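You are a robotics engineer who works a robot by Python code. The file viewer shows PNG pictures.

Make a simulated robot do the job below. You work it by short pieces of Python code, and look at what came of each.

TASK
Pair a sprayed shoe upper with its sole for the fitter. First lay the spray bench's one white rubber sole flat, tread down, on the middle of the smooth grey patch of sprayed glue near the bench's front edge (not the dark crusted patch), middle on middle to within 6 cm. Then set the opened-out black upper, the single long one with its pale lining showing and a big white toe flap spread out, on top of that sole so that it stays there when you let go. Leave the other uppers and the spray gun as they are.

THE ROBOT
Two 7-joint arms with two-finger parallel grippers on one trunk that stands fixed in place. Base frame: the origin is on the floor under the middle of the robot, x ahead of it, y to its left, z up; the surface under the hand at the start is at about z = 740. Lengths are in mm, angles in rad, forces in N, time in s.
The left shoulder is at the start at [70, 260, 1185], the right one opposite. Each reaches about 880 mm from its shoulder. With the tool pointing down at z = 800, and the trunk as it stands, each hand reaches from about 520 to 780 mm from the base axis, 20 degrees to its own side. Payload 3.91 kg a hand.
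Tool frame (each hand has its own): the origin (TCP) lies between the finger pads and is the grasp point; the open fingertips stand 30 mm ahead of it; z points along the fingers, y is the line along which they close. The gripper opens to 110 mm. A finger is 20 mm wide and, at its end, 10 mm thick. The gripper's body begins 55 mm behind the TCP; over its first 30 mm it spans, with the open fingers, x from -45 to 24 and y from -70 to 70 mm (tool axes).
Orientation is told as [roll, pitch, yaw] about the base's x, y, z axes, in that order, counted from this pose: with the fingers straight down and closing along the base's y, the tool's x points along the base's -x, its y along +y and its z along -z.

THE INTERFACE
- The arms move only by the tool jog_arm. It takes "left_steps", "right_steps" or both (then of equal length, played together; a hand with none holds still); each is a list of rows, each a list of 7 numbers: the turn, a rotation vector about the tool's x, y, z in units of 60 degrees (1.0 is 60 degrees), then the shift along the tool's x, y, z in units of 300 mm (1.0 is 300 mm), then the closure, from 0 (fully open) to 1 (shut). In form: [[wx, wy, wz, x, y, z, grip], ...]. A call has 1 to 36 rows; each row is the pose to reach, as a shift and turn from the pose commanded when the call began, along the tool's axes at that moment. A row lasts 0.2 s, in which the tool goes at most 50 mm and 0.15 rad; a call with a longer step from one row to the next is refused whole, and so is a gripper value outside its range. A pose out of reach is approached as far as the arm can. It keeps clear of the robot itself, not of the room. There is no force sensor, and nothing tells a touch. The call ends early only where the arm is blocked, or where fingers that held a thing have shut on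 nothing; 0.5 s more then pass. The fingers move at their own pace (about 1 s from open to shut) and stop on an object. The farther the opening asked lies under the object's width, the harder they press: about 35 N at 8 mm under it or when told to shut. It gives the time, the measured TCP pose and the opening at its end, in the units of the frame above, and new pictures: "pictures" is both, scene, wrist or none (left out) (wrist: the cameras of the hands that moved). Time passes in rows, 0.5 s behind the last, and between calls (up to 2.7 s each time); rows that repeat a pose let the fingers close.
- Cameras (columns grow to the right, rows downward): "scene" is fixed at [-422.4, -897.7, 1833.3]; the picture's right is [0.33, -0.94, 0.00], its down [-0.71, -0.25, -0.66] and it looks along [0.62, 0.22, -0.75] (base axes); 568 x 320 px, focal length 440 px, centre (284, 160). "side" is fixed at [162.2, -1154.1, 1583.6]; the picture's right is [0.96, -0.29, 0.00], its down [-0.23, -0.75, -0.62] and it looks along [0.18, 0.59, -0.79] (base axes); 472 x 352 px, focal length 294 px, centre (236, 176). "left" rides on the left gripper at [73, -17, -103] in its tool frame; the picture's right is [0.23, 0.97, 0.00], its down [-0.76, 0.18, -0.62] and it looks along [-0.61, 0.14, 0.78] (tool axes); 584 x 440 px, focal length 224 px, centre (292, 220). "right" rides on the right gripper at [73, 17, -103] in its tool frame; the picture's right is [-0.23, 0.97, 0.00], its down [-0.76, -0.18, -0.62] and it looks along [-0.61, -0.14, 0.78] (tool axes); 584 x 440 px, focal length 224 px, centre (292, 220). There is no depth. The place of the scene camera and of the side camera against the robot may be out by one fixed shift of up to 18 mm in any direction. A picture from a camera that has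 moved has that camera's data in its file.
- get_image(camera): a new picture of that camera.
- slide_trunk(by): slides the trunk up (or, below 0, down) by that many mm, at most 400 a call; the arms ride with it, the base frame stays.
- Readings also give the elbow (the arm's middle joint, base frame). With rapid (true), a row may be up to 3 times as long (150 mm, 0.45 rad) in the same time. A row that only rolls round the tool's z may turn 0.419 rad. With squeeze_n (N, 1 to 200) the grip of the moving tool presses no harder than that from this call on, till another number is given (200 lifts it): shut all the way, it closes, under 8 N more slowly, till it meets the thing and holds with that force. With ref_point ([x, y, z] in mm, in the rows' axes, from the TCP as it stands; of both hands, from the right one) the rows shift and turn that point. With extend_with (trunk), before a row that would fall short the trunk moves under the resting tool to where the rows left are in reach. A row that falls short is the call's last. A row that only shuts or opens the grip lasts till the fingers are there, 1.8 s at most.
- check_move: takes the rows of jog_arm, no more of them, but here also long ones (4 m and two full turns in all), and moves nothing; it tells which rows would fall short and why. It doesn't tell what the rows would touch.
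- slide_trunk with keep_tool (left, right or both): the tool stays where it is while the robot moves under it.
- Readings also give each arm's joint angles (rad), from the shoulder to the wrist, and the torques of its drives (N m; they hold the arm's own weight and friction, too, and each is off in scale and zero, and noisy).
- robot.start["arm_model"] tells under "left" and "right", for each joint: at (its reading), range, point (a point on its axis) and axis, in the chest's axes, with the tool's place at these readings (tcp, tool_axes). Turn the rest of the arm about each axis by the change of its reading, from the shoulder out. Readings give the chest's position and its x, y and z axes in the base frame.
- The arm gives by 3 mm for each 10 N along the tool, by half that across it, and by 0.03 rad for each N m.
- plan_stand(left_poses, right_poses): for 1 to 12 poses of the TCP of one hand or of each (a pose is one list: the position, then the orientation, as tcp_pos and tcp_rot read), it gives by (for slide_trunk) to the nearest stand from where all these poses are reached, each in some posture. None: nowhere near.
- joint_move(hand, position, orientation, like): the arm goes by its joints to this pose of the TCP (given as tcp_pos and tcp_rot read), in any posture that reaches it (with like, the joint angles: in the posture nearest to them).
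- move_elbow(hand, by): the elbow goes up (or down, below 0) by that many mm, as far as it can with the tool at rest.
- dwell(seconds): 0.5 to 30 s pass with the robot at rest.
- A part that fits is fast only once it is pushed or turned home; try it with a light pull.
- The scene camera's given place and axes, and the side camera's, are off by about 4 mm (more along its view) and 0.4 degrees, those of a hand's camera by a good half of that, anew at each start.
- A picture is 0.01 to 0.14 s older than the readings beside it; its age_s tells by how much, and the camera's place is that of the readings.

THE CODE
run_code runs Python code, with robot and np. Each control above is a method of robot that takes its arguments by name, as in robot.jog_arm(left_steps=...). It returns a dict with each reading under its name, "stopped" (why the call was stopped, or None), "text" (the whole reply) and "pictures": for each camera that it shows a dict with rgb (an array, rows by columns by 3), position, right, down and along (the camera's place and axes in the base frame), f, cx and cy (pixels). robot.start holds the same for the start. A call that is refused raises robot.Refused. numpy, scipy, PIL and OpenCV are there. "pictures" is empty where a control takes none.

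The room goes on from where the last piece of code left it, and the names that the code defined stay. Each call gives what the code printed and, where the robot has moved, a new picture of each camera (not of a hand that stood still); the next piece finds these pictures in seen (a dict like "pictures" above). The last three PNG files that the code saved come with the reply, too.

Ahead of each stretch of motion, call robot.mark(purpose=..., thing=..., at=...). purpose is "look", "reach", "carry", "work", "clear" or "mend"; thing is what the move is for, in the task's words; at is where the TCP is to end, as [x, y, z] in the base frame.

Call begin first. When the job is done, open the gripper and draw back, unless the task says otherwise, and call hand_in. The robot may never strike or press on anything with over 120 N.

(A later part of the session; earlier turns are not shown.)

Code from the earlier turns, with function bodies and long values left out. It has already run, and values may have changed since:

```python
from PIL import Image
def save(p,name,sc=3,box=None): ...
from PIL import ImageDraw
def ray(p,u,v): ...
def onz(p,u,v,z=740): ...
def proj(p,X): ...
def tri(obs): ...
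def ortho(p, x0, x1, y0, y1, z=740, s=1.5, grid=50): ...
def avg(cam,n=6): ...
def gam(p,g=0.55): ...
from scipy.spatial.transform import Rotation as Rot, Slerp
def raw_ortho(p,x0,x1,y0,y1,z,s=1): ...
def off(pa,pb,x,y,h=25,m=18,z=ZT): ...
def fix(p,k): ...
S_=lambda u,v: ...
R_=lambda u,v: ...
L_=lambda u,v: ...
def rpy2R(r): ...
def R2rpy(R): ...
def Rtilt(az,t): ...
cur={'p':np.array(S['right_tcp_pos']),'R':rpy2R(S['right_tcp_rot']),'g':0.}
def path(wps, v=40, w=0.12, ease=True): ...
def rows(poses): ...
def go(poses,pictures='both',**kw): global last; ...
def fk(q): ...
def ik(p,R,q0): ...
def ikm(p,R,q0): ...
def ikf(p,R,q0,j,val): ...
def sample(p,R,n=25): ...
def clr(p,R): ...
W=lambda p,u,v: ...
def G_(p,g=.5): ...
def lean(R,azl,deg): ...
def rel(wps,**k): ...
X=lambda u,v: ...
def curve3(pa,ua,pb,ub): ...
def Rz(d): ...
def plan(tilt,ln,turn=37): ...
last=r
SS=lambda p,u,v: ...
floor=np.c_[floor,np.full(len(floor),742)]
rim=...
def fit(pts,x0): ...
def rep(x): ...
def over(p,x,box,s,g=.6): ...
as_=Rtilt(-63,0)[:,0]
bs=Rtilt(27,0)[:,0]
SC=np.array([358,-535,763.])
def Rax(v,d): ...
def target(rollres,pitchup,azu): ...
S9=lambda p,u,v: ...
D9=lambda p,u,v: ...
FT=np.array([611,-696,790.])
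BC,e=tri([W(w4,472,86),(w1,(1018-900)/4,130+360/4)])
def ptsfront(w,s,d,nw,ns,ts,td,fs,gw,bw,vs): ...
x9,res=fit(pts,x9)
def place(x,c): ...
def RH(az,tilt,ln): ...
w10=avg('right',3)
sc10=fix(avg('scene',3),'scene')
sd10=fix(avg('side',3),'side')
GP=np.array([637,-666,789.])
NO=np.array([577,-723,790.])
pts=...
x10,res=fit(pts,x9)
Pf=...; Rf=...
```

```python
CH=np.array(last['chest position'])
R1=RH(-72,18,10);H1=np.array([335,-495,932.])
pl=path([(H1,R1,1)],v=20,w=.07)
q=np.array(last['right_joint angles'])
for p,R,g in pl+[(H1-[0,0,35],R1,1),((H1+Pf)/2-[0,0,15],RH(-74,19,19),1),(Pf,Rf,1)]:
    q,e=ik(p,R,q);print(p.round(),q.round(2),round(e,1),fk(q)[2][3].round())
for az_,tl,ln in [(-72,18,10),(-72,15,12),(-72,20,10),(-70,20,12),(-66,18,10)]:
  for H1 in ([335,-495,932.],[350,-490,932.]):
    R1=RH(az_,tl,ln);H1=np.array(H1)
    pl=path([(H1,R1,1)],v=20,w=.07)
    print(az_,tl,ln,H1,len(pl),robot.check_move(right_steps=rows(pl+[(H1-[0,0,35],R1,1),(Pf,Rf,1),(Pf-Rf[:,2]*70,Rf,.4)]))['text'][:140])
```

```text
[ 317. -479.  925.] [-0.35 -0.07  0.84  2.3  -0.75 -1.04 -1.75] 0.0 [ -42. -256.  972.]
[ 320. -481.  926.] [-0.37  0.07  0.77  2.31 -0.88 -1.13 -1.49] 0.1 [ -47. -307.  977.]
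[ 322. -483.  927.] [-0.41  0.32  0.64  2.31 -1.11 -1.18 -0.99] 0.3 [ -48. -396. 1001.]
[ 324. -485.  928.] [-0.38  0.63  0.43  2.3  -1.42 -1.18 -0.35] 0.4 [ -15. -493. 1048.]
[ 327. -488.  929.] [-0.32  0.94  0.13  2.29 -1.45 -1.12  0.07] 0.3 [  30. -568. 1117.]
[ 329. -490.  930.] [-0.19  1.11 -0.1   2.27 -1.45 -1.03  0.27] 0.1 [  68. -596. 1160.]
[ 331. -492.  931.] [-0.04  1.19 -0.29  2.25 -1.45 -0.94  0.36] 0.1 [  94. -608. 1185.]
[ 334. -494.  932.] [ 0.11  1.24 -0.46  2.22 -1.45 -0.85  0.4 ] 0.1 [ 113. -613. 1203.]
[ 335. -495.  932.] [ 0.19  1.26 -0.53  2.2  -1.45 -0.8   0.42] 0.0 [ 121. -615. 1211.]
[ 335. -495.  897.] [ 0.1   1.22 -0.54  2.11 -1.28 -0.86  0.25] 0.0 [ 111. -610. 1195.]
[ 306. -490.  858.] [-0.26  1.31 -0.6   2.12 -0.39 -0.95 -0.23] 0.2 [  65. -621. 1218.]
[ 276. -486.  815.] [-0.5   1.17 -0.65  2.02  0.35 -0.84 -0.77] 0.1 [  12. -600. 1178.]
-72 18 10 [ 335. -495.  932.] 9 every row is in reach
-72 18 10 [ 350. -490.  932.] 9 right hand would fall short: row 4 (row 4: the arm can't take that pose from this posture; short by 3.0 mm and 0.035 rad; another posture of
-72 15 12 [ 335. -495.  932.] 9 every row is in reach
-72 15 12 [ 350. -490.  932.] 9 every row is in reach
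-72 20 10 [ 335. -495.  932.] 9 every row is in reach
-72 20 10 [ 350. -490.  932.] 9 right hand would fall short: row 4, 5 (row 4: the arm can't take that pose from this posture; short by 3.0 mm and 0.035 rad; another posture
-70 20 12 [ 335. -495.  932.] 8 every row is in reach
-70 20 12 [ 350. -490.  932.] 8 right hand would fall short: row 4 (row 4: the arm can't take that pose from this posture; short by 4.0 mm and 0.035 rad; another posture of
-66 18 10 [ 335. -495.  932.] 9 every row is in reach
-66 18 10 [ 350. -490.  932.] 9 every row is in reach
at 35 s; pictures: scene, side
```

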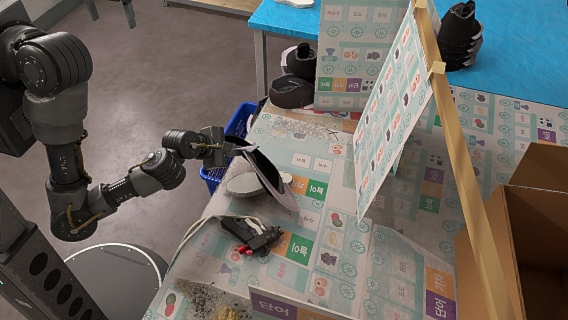

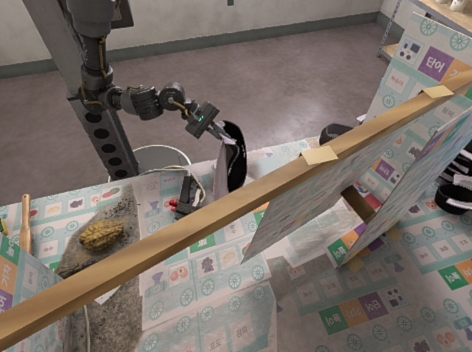

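```python
R1=RH(-70,16,10);H1=np.array([335,-495,930.])
Rmid=Slerp([0,1],Rot.from_matrix([cur['R'],R1]))(.25).as_matrix()
pl=path([(np.array([319,-482,936.]),Rmid,1),(H1,R1,1)],v=20,w=.06)
ck=robot.check_move(right_steps=rows(pl+[(H1-[0,0,35],R1,1),(Pf,Rf,1),(Pf-Rf[:,2]*70,Rf,.4)]))['text'];print(len(pl),ck)
def snap(n=3):
    w=avg('right',n);s=fix(avg('scene',n),'scene');d=fix(avg('side',n),'side')
    save(gam(w,.5),'a.png',2.5);save(gam(s,.6),'b.png',5,(150,80,360,260));save(gam(d,.6),'c.png',5,(150,80,310,240));return w,s,d
if ck.startswith('every'):
    robot.mark(purpose='carry',thing='opened-out black upper',at=H1.tolist())
    r=go(pl)
    _=avg('scene',8)
    w11,sc11,sd11=snap()
```

```text
10 every row is in reach
stopped None t 37.2 
pos [335.3, -493.6, 926.2] want [ 335. -495.  930.] rot [-0.187, 0.277, 1.866] want [-0.181  0.275  1.87 ] 
open 4.5 q [0.012, 1.196, -0.284, 2.182, -1.471, -0.782, 0.286] tau [6.32, 17.63, 5.5, 2.56, 0.45, -0.29, 0.09] elbow [100.6, -608.6, 1190.2] chest [-0.9, 0.9, 1334.6]
at 39 s; pictures: scene, right, side, a.png, b.png, c.png
```

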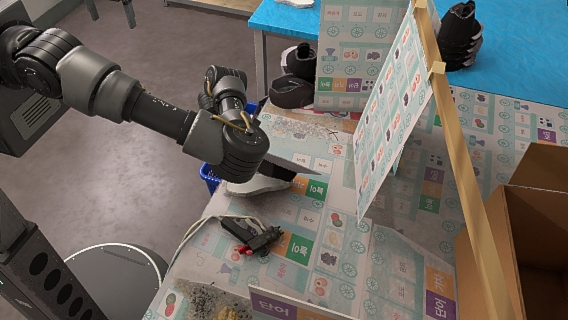

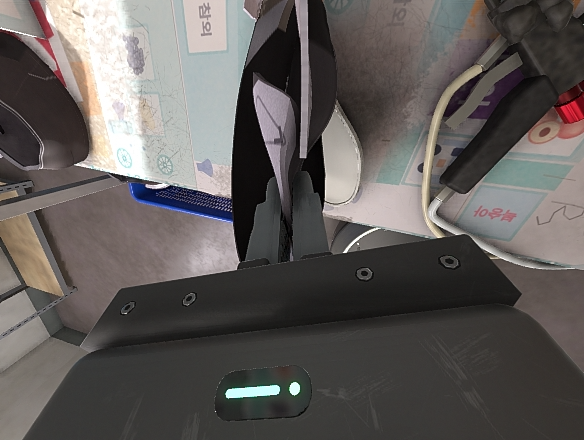

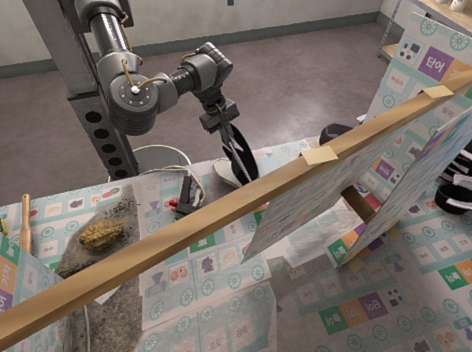

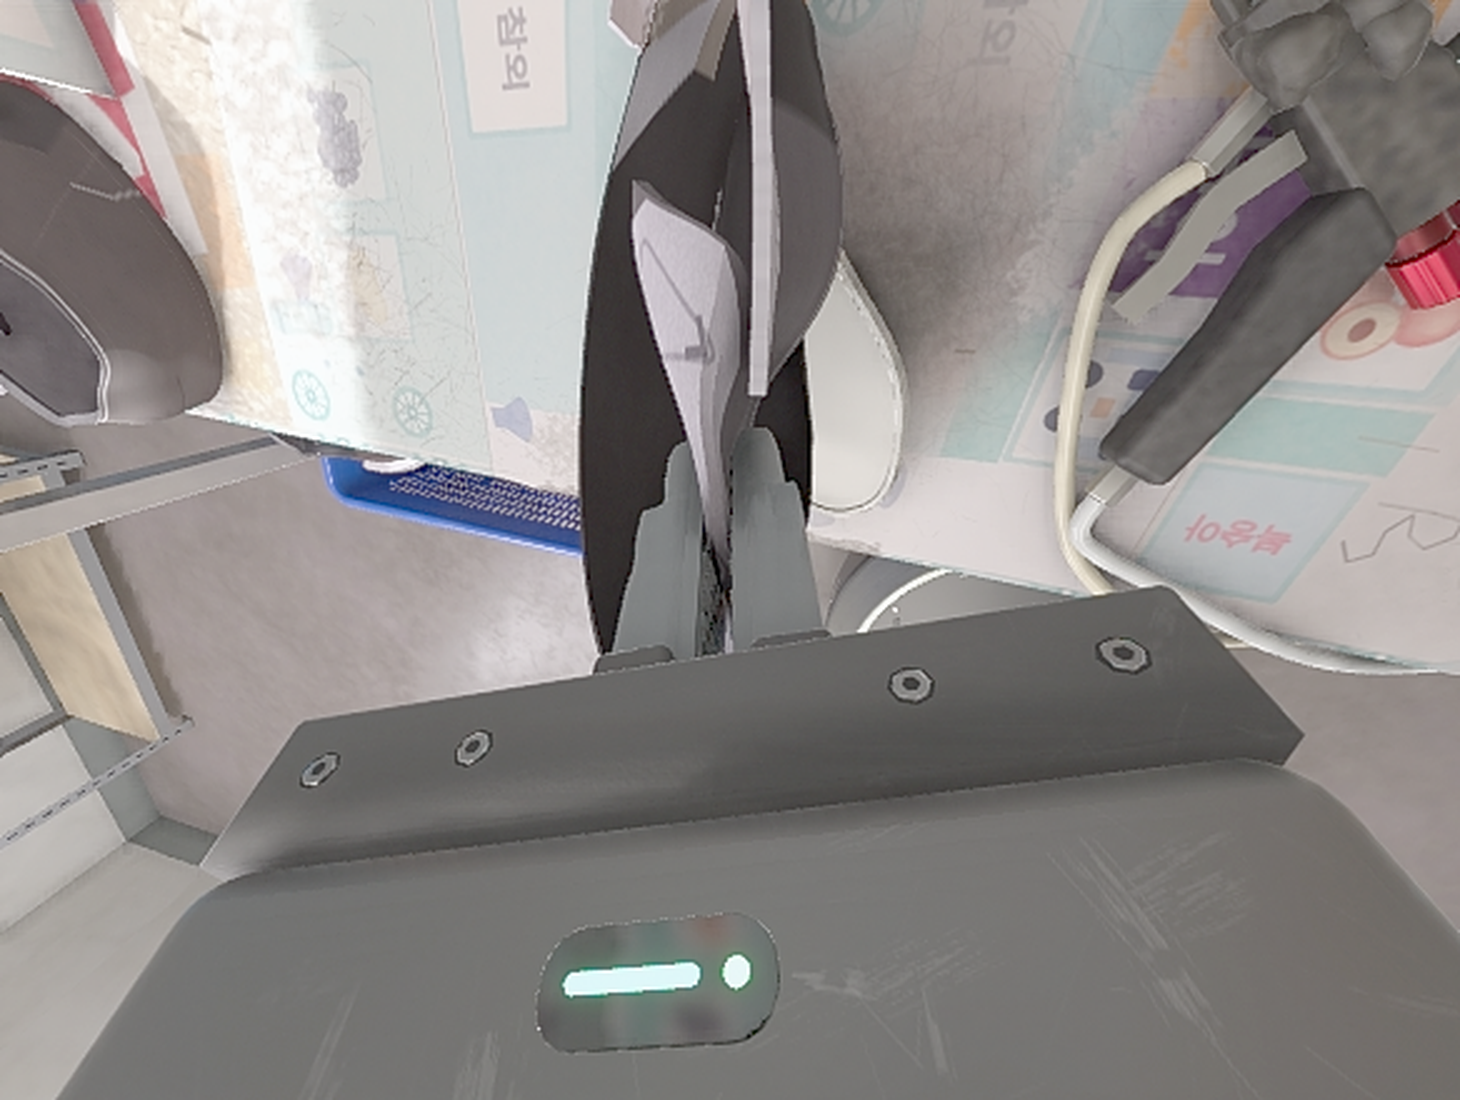

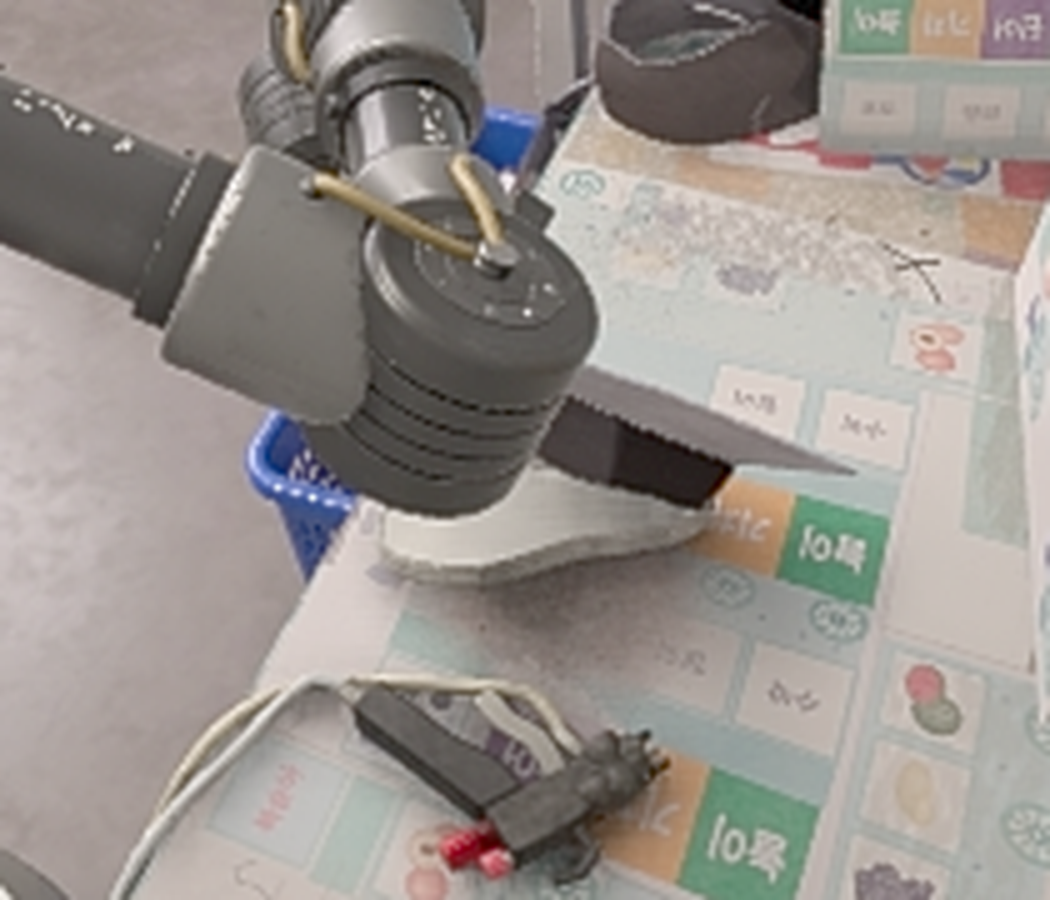

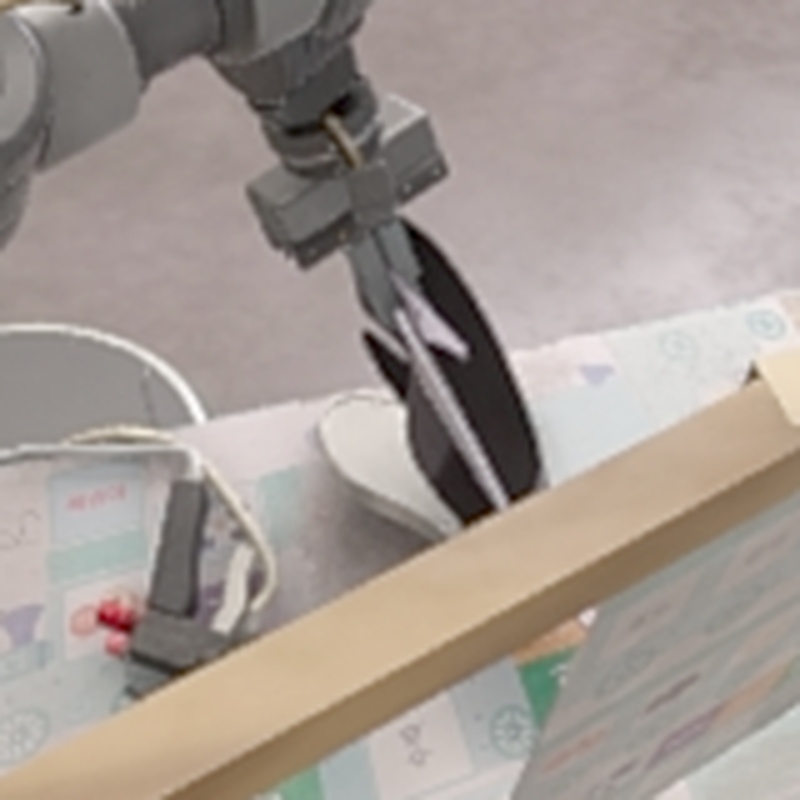

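```python
DD=lambda p,u,v:(p,150+u/5,80+v/5)
print('near tip',tri([W(w11,750,394),DD(sd11,402,312)]))
print('toe tip',tri([S9(sc11,858,472),DD(sd11,592,620)]))
print('seam bottom',tri([W(w11,836,160),S9(sc11,612,485)]), 'earlier', tri([W(w10,972,305),S9(sc10,560,515)]))
pts=[((526,-545,793),W(w11,750,394)),((526,-545,793),DD(sd11,402,312)),((548,-787,798),S9(sc11,858,472)),((548,-787,798),DD(sd11,592,620)),(FT,W(w11,640,47)),(GP,W(w11,618,165)),(BC,W(w11,712,79)),((590,-712,742),S9(sc11,707,508))]
x11,res=fit(pts,x9);print(res);rep(x11)
def st(P): P=np.atleast_2d(P)-SC;return np.c_[P@as_,P@bs,P[:,2]].round()
print(np.c_[place(x11,floor).round(),st(place(x11,floor))]);print('rim',st(place(x11,rim)[7:15]))
print('TCP',st(np.array(last['right_tcp_pos'])))
Image.fromarray(over(w11,x11,(150,0,450,280),3,.45)).save('a.png')
Image.fromarray(np.hstack([over(sc11,x11,(210,115,330,235),7,.5),over(sd11,x11,(165,105,285,225),7,.5)])).save('b.png')
```

```text
near tip (array([ 337.9, -522.1,  922.5]), [1.9, 1.9])
toe tip (array([ 398.4, -721.1,  827.1]), [4.7, 4.7])
seam bottom (array([ 339.8, -584.8,  818.2]), [4.9, 4.9]) earlier (array([ 326.9, -558.2,  792.8]), [3.1, 3.1])
[ 4.3  5.5  1.9 12.1  2.3  2.4  4.2  6.9]
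centre [ 356. -523.  808.] az -82.5 toe up -16.4 far side up -48.7
[[ 344. -414.  842.]
 [ 378. -494.  786.]
 [ 376. -631.  773.]
 [ 338. -538.  835.]]
[[ 344. -414.  842. -115.   42.   79.]
 [ 357. -419.  824. -104.   51.   61.]
 [ 368. -449.  805.  -72.   48.   42.]
 [ 378. -494.  786.  -27.   37.   23.]
 [ 386. -552.  769.   28.   17.    6.]
 [ 385. -601.  764.   71.   -6.    1.]
 [ 376. -631.  773.   94.  -28.   10.]
 [ 362. -629.  792.   85.  -40.   29.]
 [ 347. -595.  815.   48.  -37.   52.]
 [ 338. -538.  835.   -6.  -20.   72.]
 [ 333. -489.  848.  -52.   -2.   85.]
 [ 330. -454.  855.  -85.   12.   92.]
 [ 334. -429.  853. -105.   27.   90.]
 [ 344. -414.  842. -115.   42.   79.]]
rim [[-107.  100.  100.]
 [ -69.   99.   72.]
 [ -23.   86.   52.]
 [  13.   74.   43.]
 [  41.   60.   41.]
 [  65.   45.   43.]
 [  99.   19.   45.]
 [ 125.   -7.   53.]]
TCP [[-47.  -1. 163.]]
at 39 s; pictures: a.png, b.png
```

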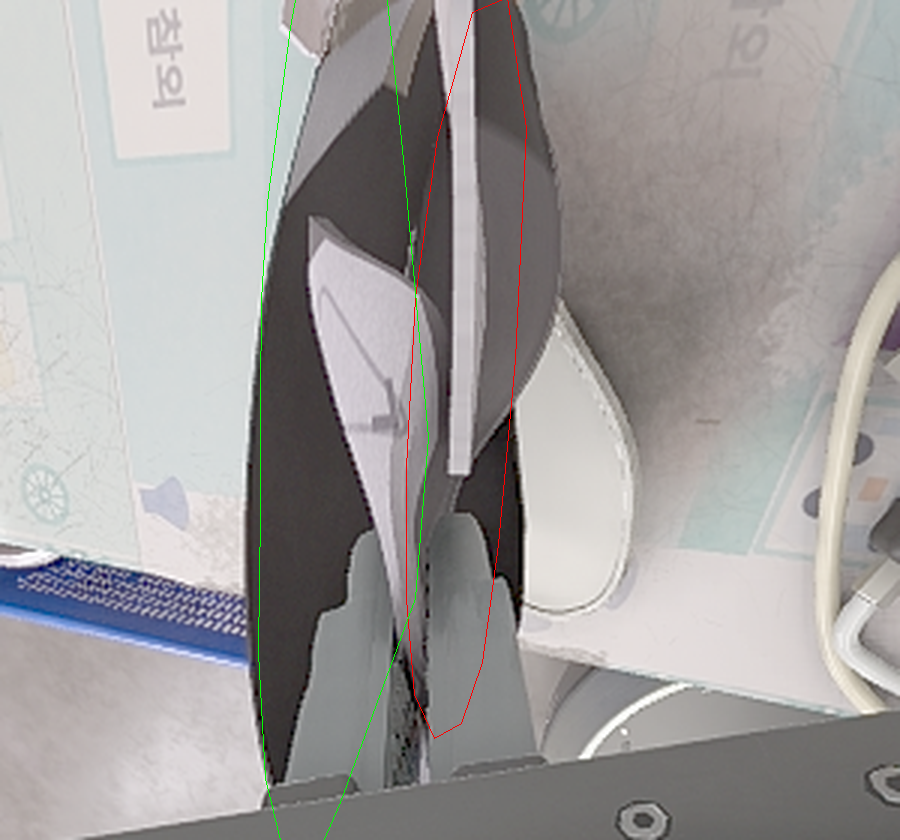

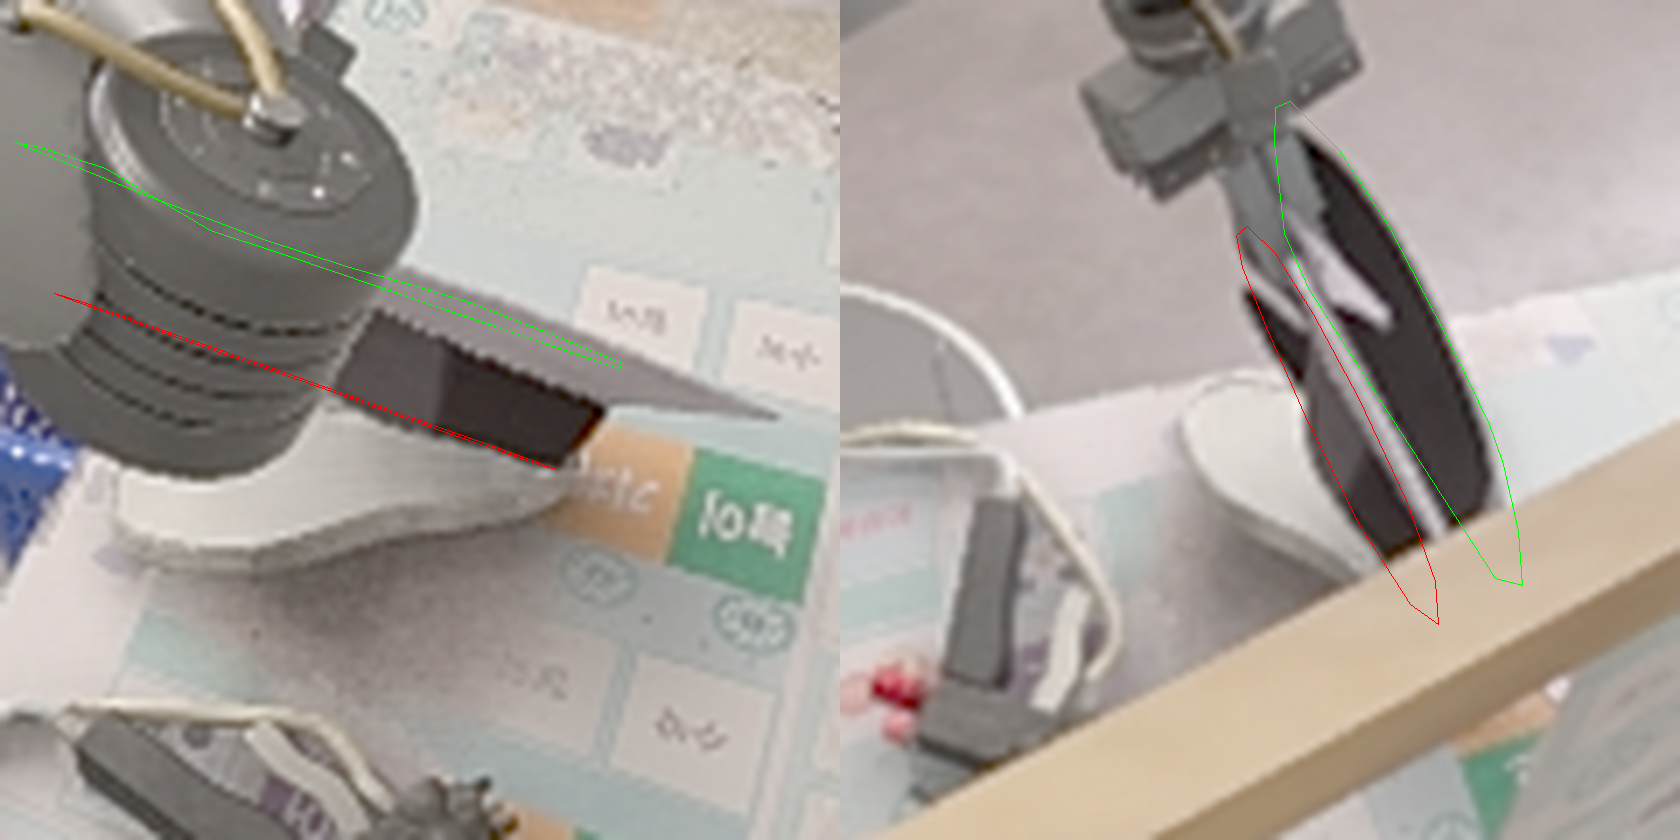

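```python
off_=cur['p']-np.array(last['right_tcp_pos']);print(off_)
def ST(s,t,z): return SC+as_*s+bs*t+[0,0,z]+np.array([-.4,-.6,3.])
wp=[(ST(-46,-12,163),RH(-58,16,10),1),(ST(-58,-14,145),RH(-58,17,11),1),(ST(-78,-21,118),RH(-62,19,14),1),(ST(-81,-38,88),RH(-68,20,21),1)]
pl=path(wp,v=14,w=.06)
Rf=RH(-74,20,28);Pf=ST(-80,-53,52)
ck=robot.check_move(right_steps=rows(pl+[(Pf,Rf,1),(Pf-Rf[:,2]*70,Rf,.4)]))['text'];print(len(pl),ck)
if ck.startswith('every'):
    robot.mark(purpose='carry',thing='opened-out black upper',at=Pf.tolist())
    r=go(pl)
    w12,sc12,sd12=snap()
```

```text
[-0.3 -1.4  3.8]
12 every row is in reach
stopped None t 41.4 
pos [287.5, -480.6, 851.4] want [ 287.  -480.7  854. ] rot [-0.391, 0.331, 1.826] want [-0.388  0.325  1.825] 
open 4.5 q [-0.668, 1.082, -0.138, 2.136, -0.244, -0.929, -0.703] tau [0.03, 12.42, 3.73, 4.71, 1.17, 0.01, 0.12] elbow [-19.1, -592.6, 1174.1] chest [-1.3, 1.0, 1334.7]
at 42 s; pictures: scene, right, side, a.png, b.png, c.png
```

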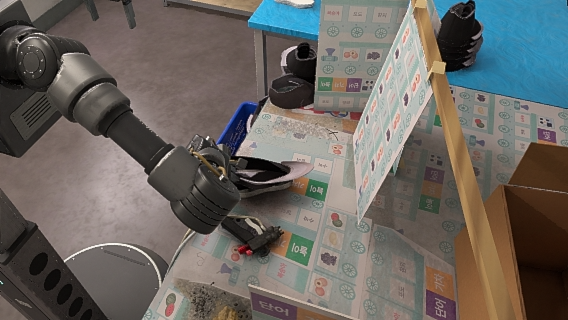

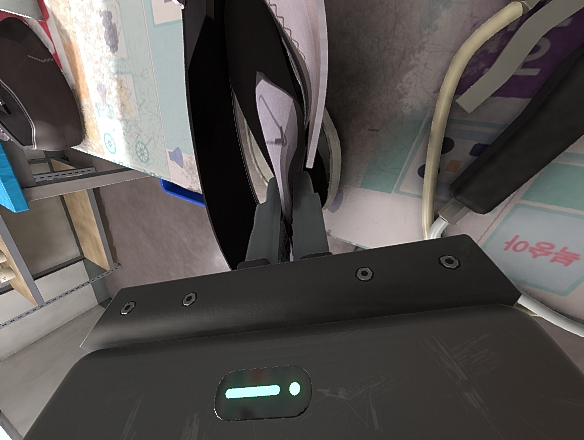

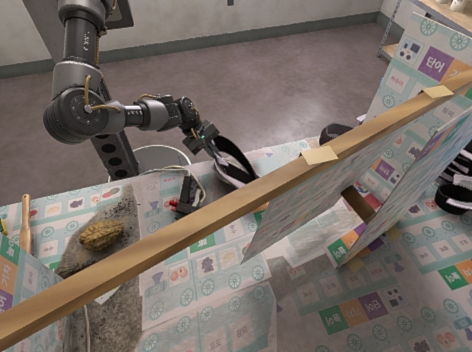

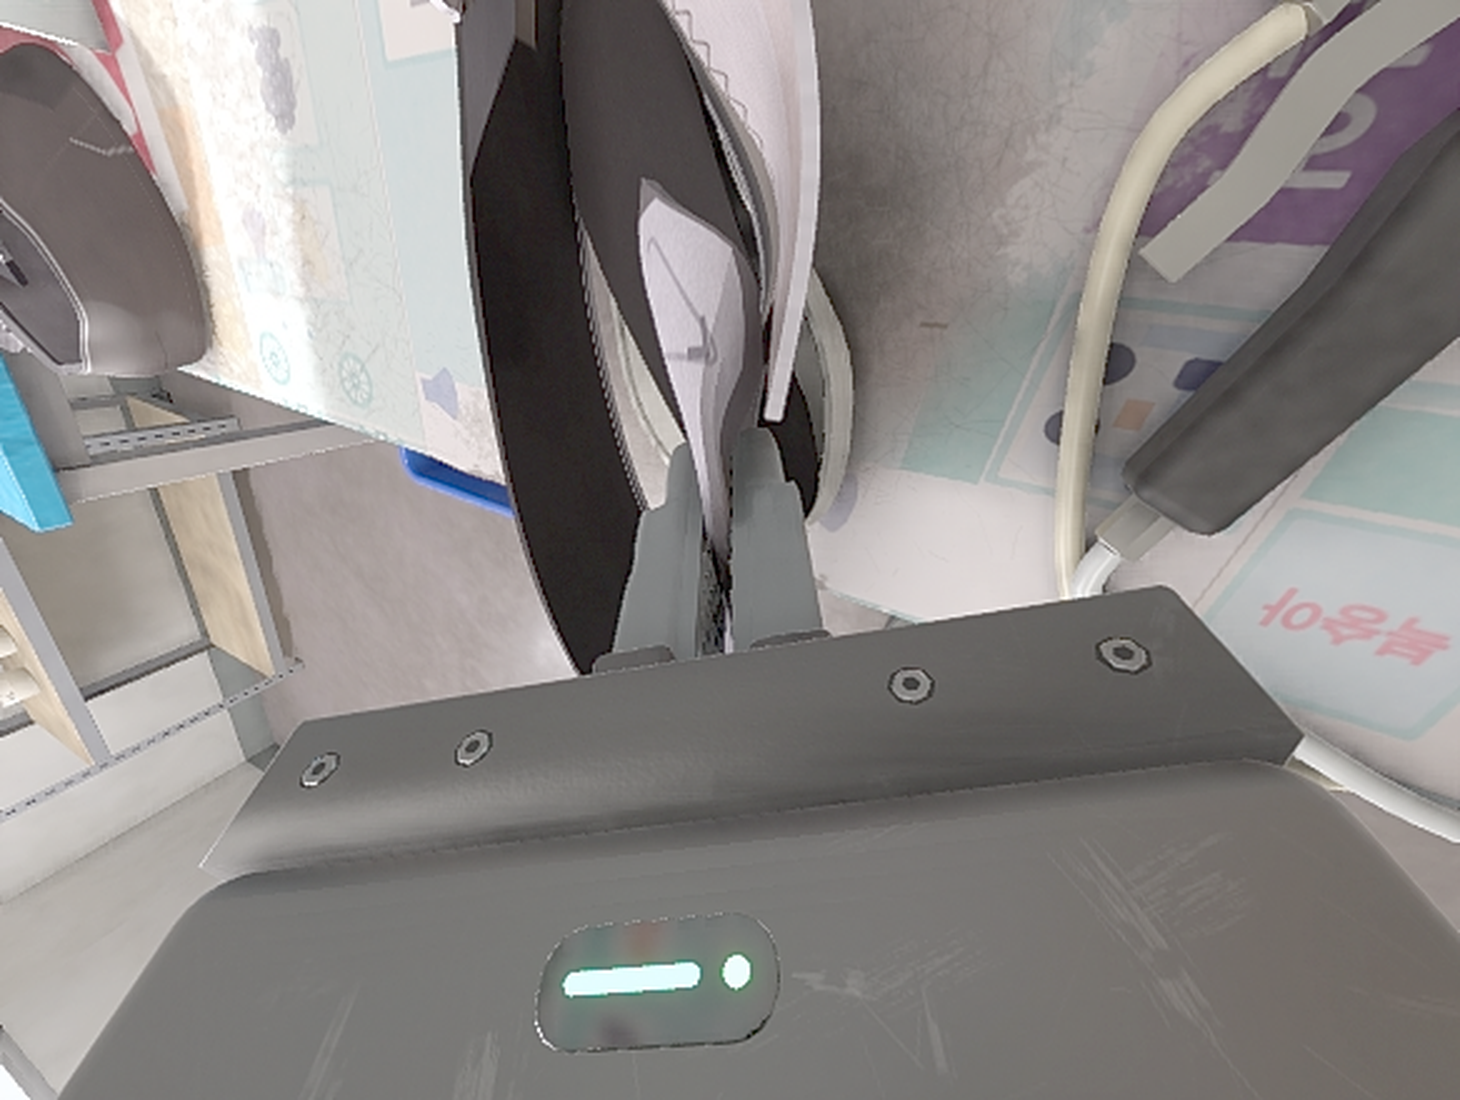

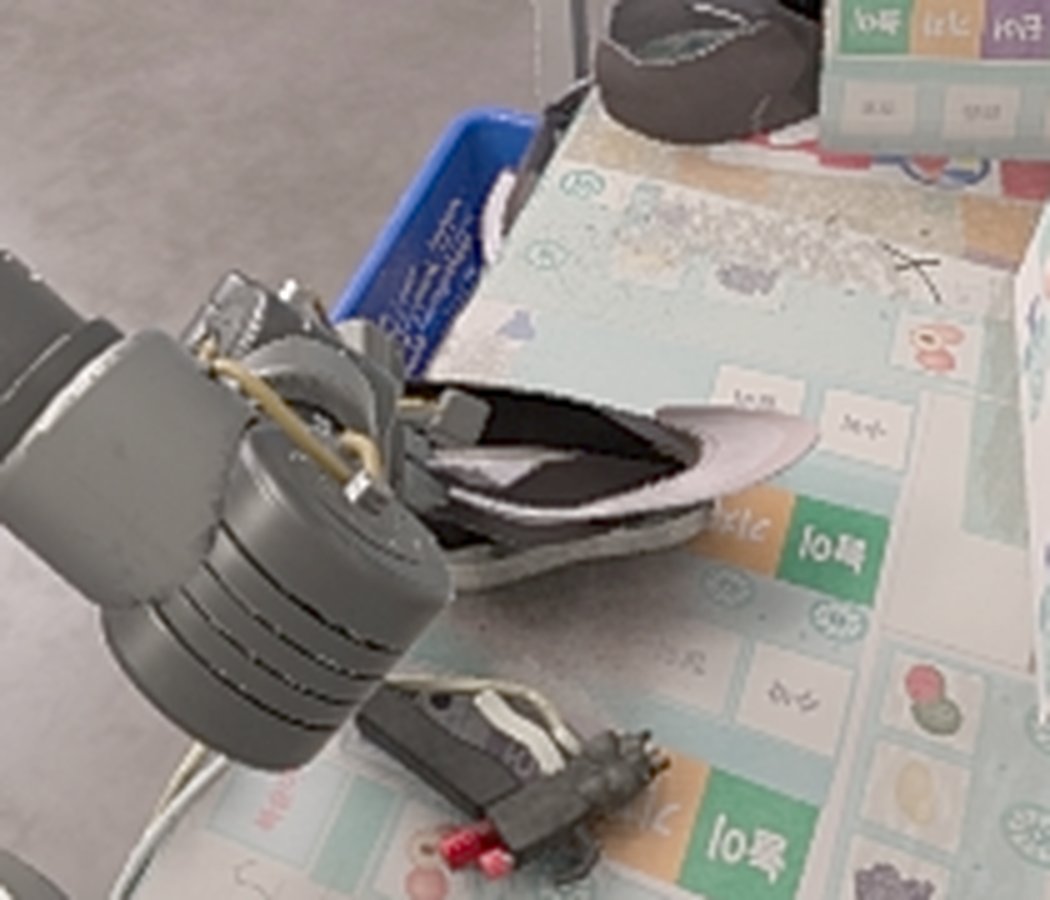

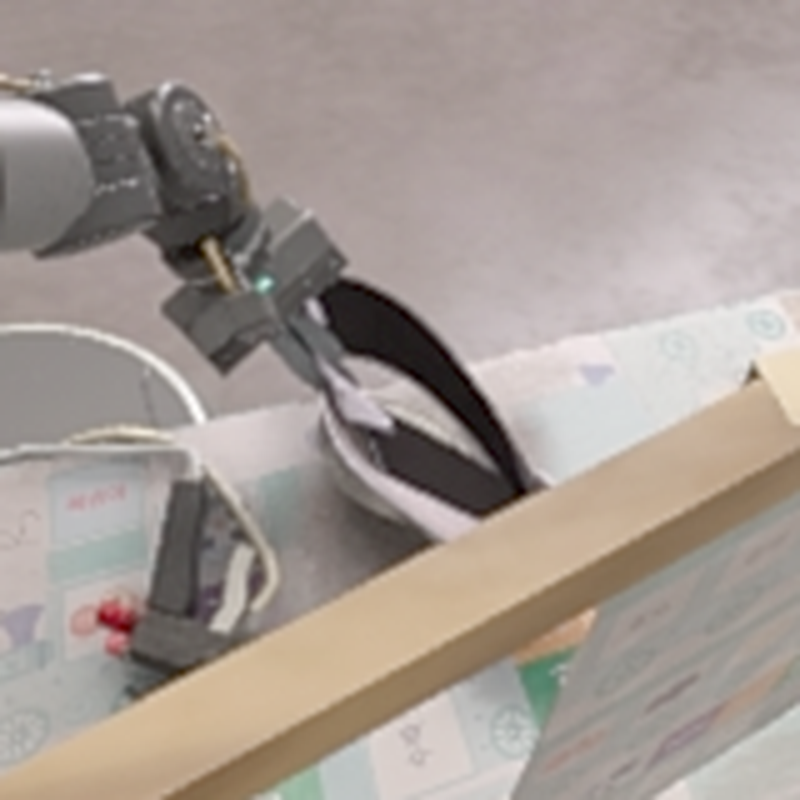

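```python
print('near tip',tri([W(w12,768,420),DD(sd12,326,395)]))
print('far tip',tri([W(w12,458,20),S9(sc12,657,415),DD(sd12,527,470)]))
pts=[((526,-545,793),W(w12,768,420)),((526,-545,793),DD(sd12,326,395)),((548,-787,798),S9(sc12,822,428)),(FT,W(w12,458,20)),(FT,S9(sc12,657,415)),(GP,W(w12,472,178)),(BC,W(w12,530,50)),(NO,S9(sc12,703,452))]
x12,res=fit(pts,x11);print(res);rep(x12)
print(st(place(x12,floor)))
print('far bottom edge');curve3(w12,np.array([(578,225),(590,320),(610,420),(632,495)])/2.5,sd12,[DD(0,*u)[1:] for u in [(345,352),(385,362),(425,388),(460,425),(497,470)]])
print('far rim');curve3(w12,np.array([(468,225),(480,340),(500,450),(530,570)])/2.5,sd12,[DD(0,*u)[1:] for u in [(340,278),(385,292),(430,327),(470,375),(505,430),(525,465)]])
sole=np.array([(310,-438),(335,-441),(360,-457),(376,-478),(383,-510),(393,-540),(410,-568),(421,-597),(419,-618),(405,-630),(385,-626),(368,-607),(342,-562),(318,-537),(296,-511),(288,-485),(289,-455),(297,-443),(310,-438)],float);sole=np.c_[sole,np.full(len(sole),762)]
def over2(p,x,box,s,g=.5):
    im=Image.fromarray(over(p,x,box,s,g));d=ImageDraw.Draw(im);d.line([tuple(k) for k in (proj(p,sole)-box[:2])*s],fill='cyan');return np.array(im)
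Image.fromarray(over2(w12,x12,(150,0,450,280),3,.45)).save('a.png')
Image.fromarray(np.hstack([over2(sc12,x12,(210,115,330,235),7,.5),over2(sd12,x12,(165,105,285,225),7,.5)])).save('b.png')
```

```text
near tip (array([ 289.8, -500.9,  836. ]), [1.6, 1.6])
far tip (array([ 409.4, -585.9,  809.2]), [3.7, 6.8, 3.9])
[ 2.8  3.   5.7  3.5  1.7  1.2  4.  11.9]
centre [ 369. -507.  747.] az -69.2 toe up -1.8 far side up -20.8
[[ 329. -399.  753.]
 [ 397. -477.  736.]
 [ 416. -613.  744.]
 [ 341. -524.  762.]]
[[-134.   36.  -10.]
 [-120.   53.  -17.]
 [ -84.   61.  -23.]
 [ -34.   61.  -27.]
 [  26.   54.  -29.]
 [  73.   38.  -26.]
 [  96.   16.  -19.]
 [  85.   -3.  -11.]
 [  43.  -13.   -4.]
 [ -18.  -10.   -1.]
 [ -68.   -2.   -0.]
 [-104.    5.   -1.]
 [-125.   18.   -4.]
 [-134.   36.  -10.]]
far bottom edge
   [ 400. -537.  766.] 0.0
   [ 389. -506.  772.] 0.0
   [ 378. -469.  772.] 0.0
   [ 360. -444.  780.] 0.0
far rim
   [ 402. -532.  816.] 0.1
   [ 396. -500.  820.] 0.0
   [ 387. -465.  822.] 0.0
   [ 373. -424.  824.] 0.4
at 42 s; pictures: a.png, b.png
```

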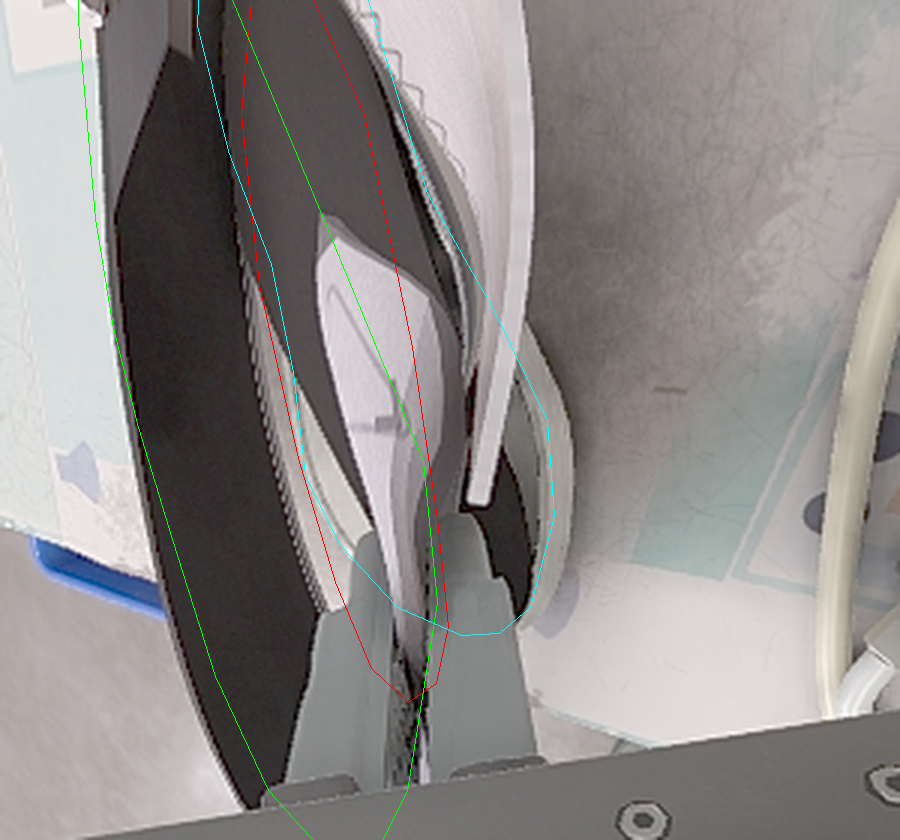

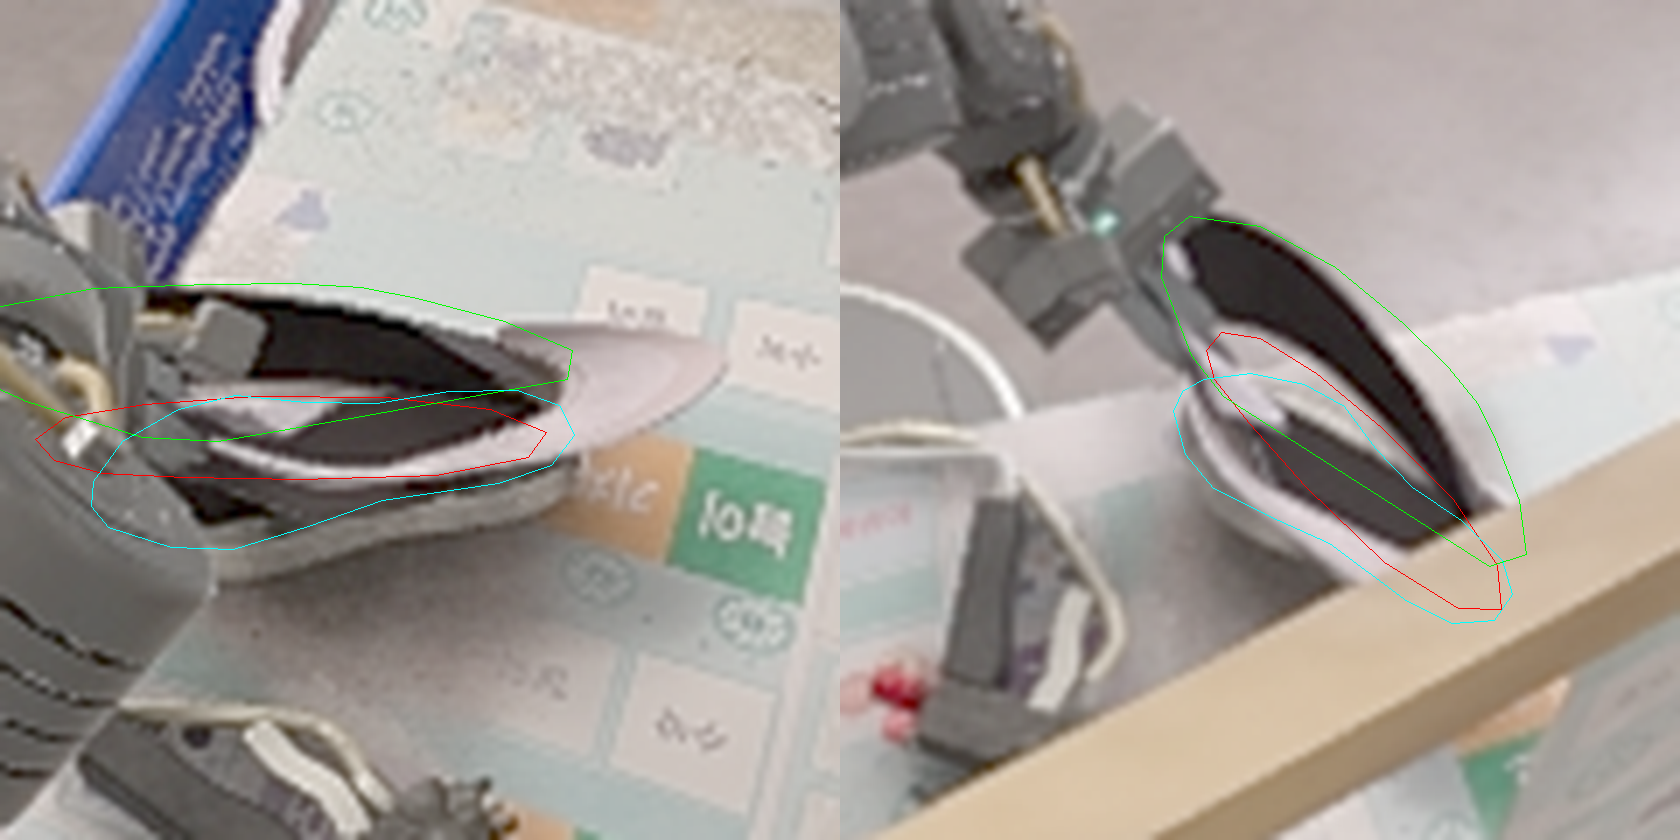

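```python
Rf=RH(-71,19,21);Pf=ST(-78,-56,56)
pl=path([(ST(-80,-51,78),RH(-69,20,21),1),(Pf,Rf,1)],v=10,w=.06)
robot.mark(purpose='carry',thing='opened-out black upper',at=Pf.tolist())
r=go(pl)
w13,sc13,sd13=snap()
```

```text
stopped None t 43.0 
pos [271.7, -492.8, 820.0] want [ 272.3 -491.5  822. ] rot [-0.386, 0.311, 1.777] want [-0.386  0.309  1.78 ] 
open 4.5 q [-0.688, 1.021, -0.155, 2.042, -0.162, -0.862, -0.775] tau [-0.19, 12.35, 4.24, 5.04, 1.08, 0.19, 0.17] elbow [-35.6, -579.0, 1157.7] chest [-0.8, 1.0, 1334.7]
at 43 s; pictures: scene, right, side, a.png, b.png, c.png
```

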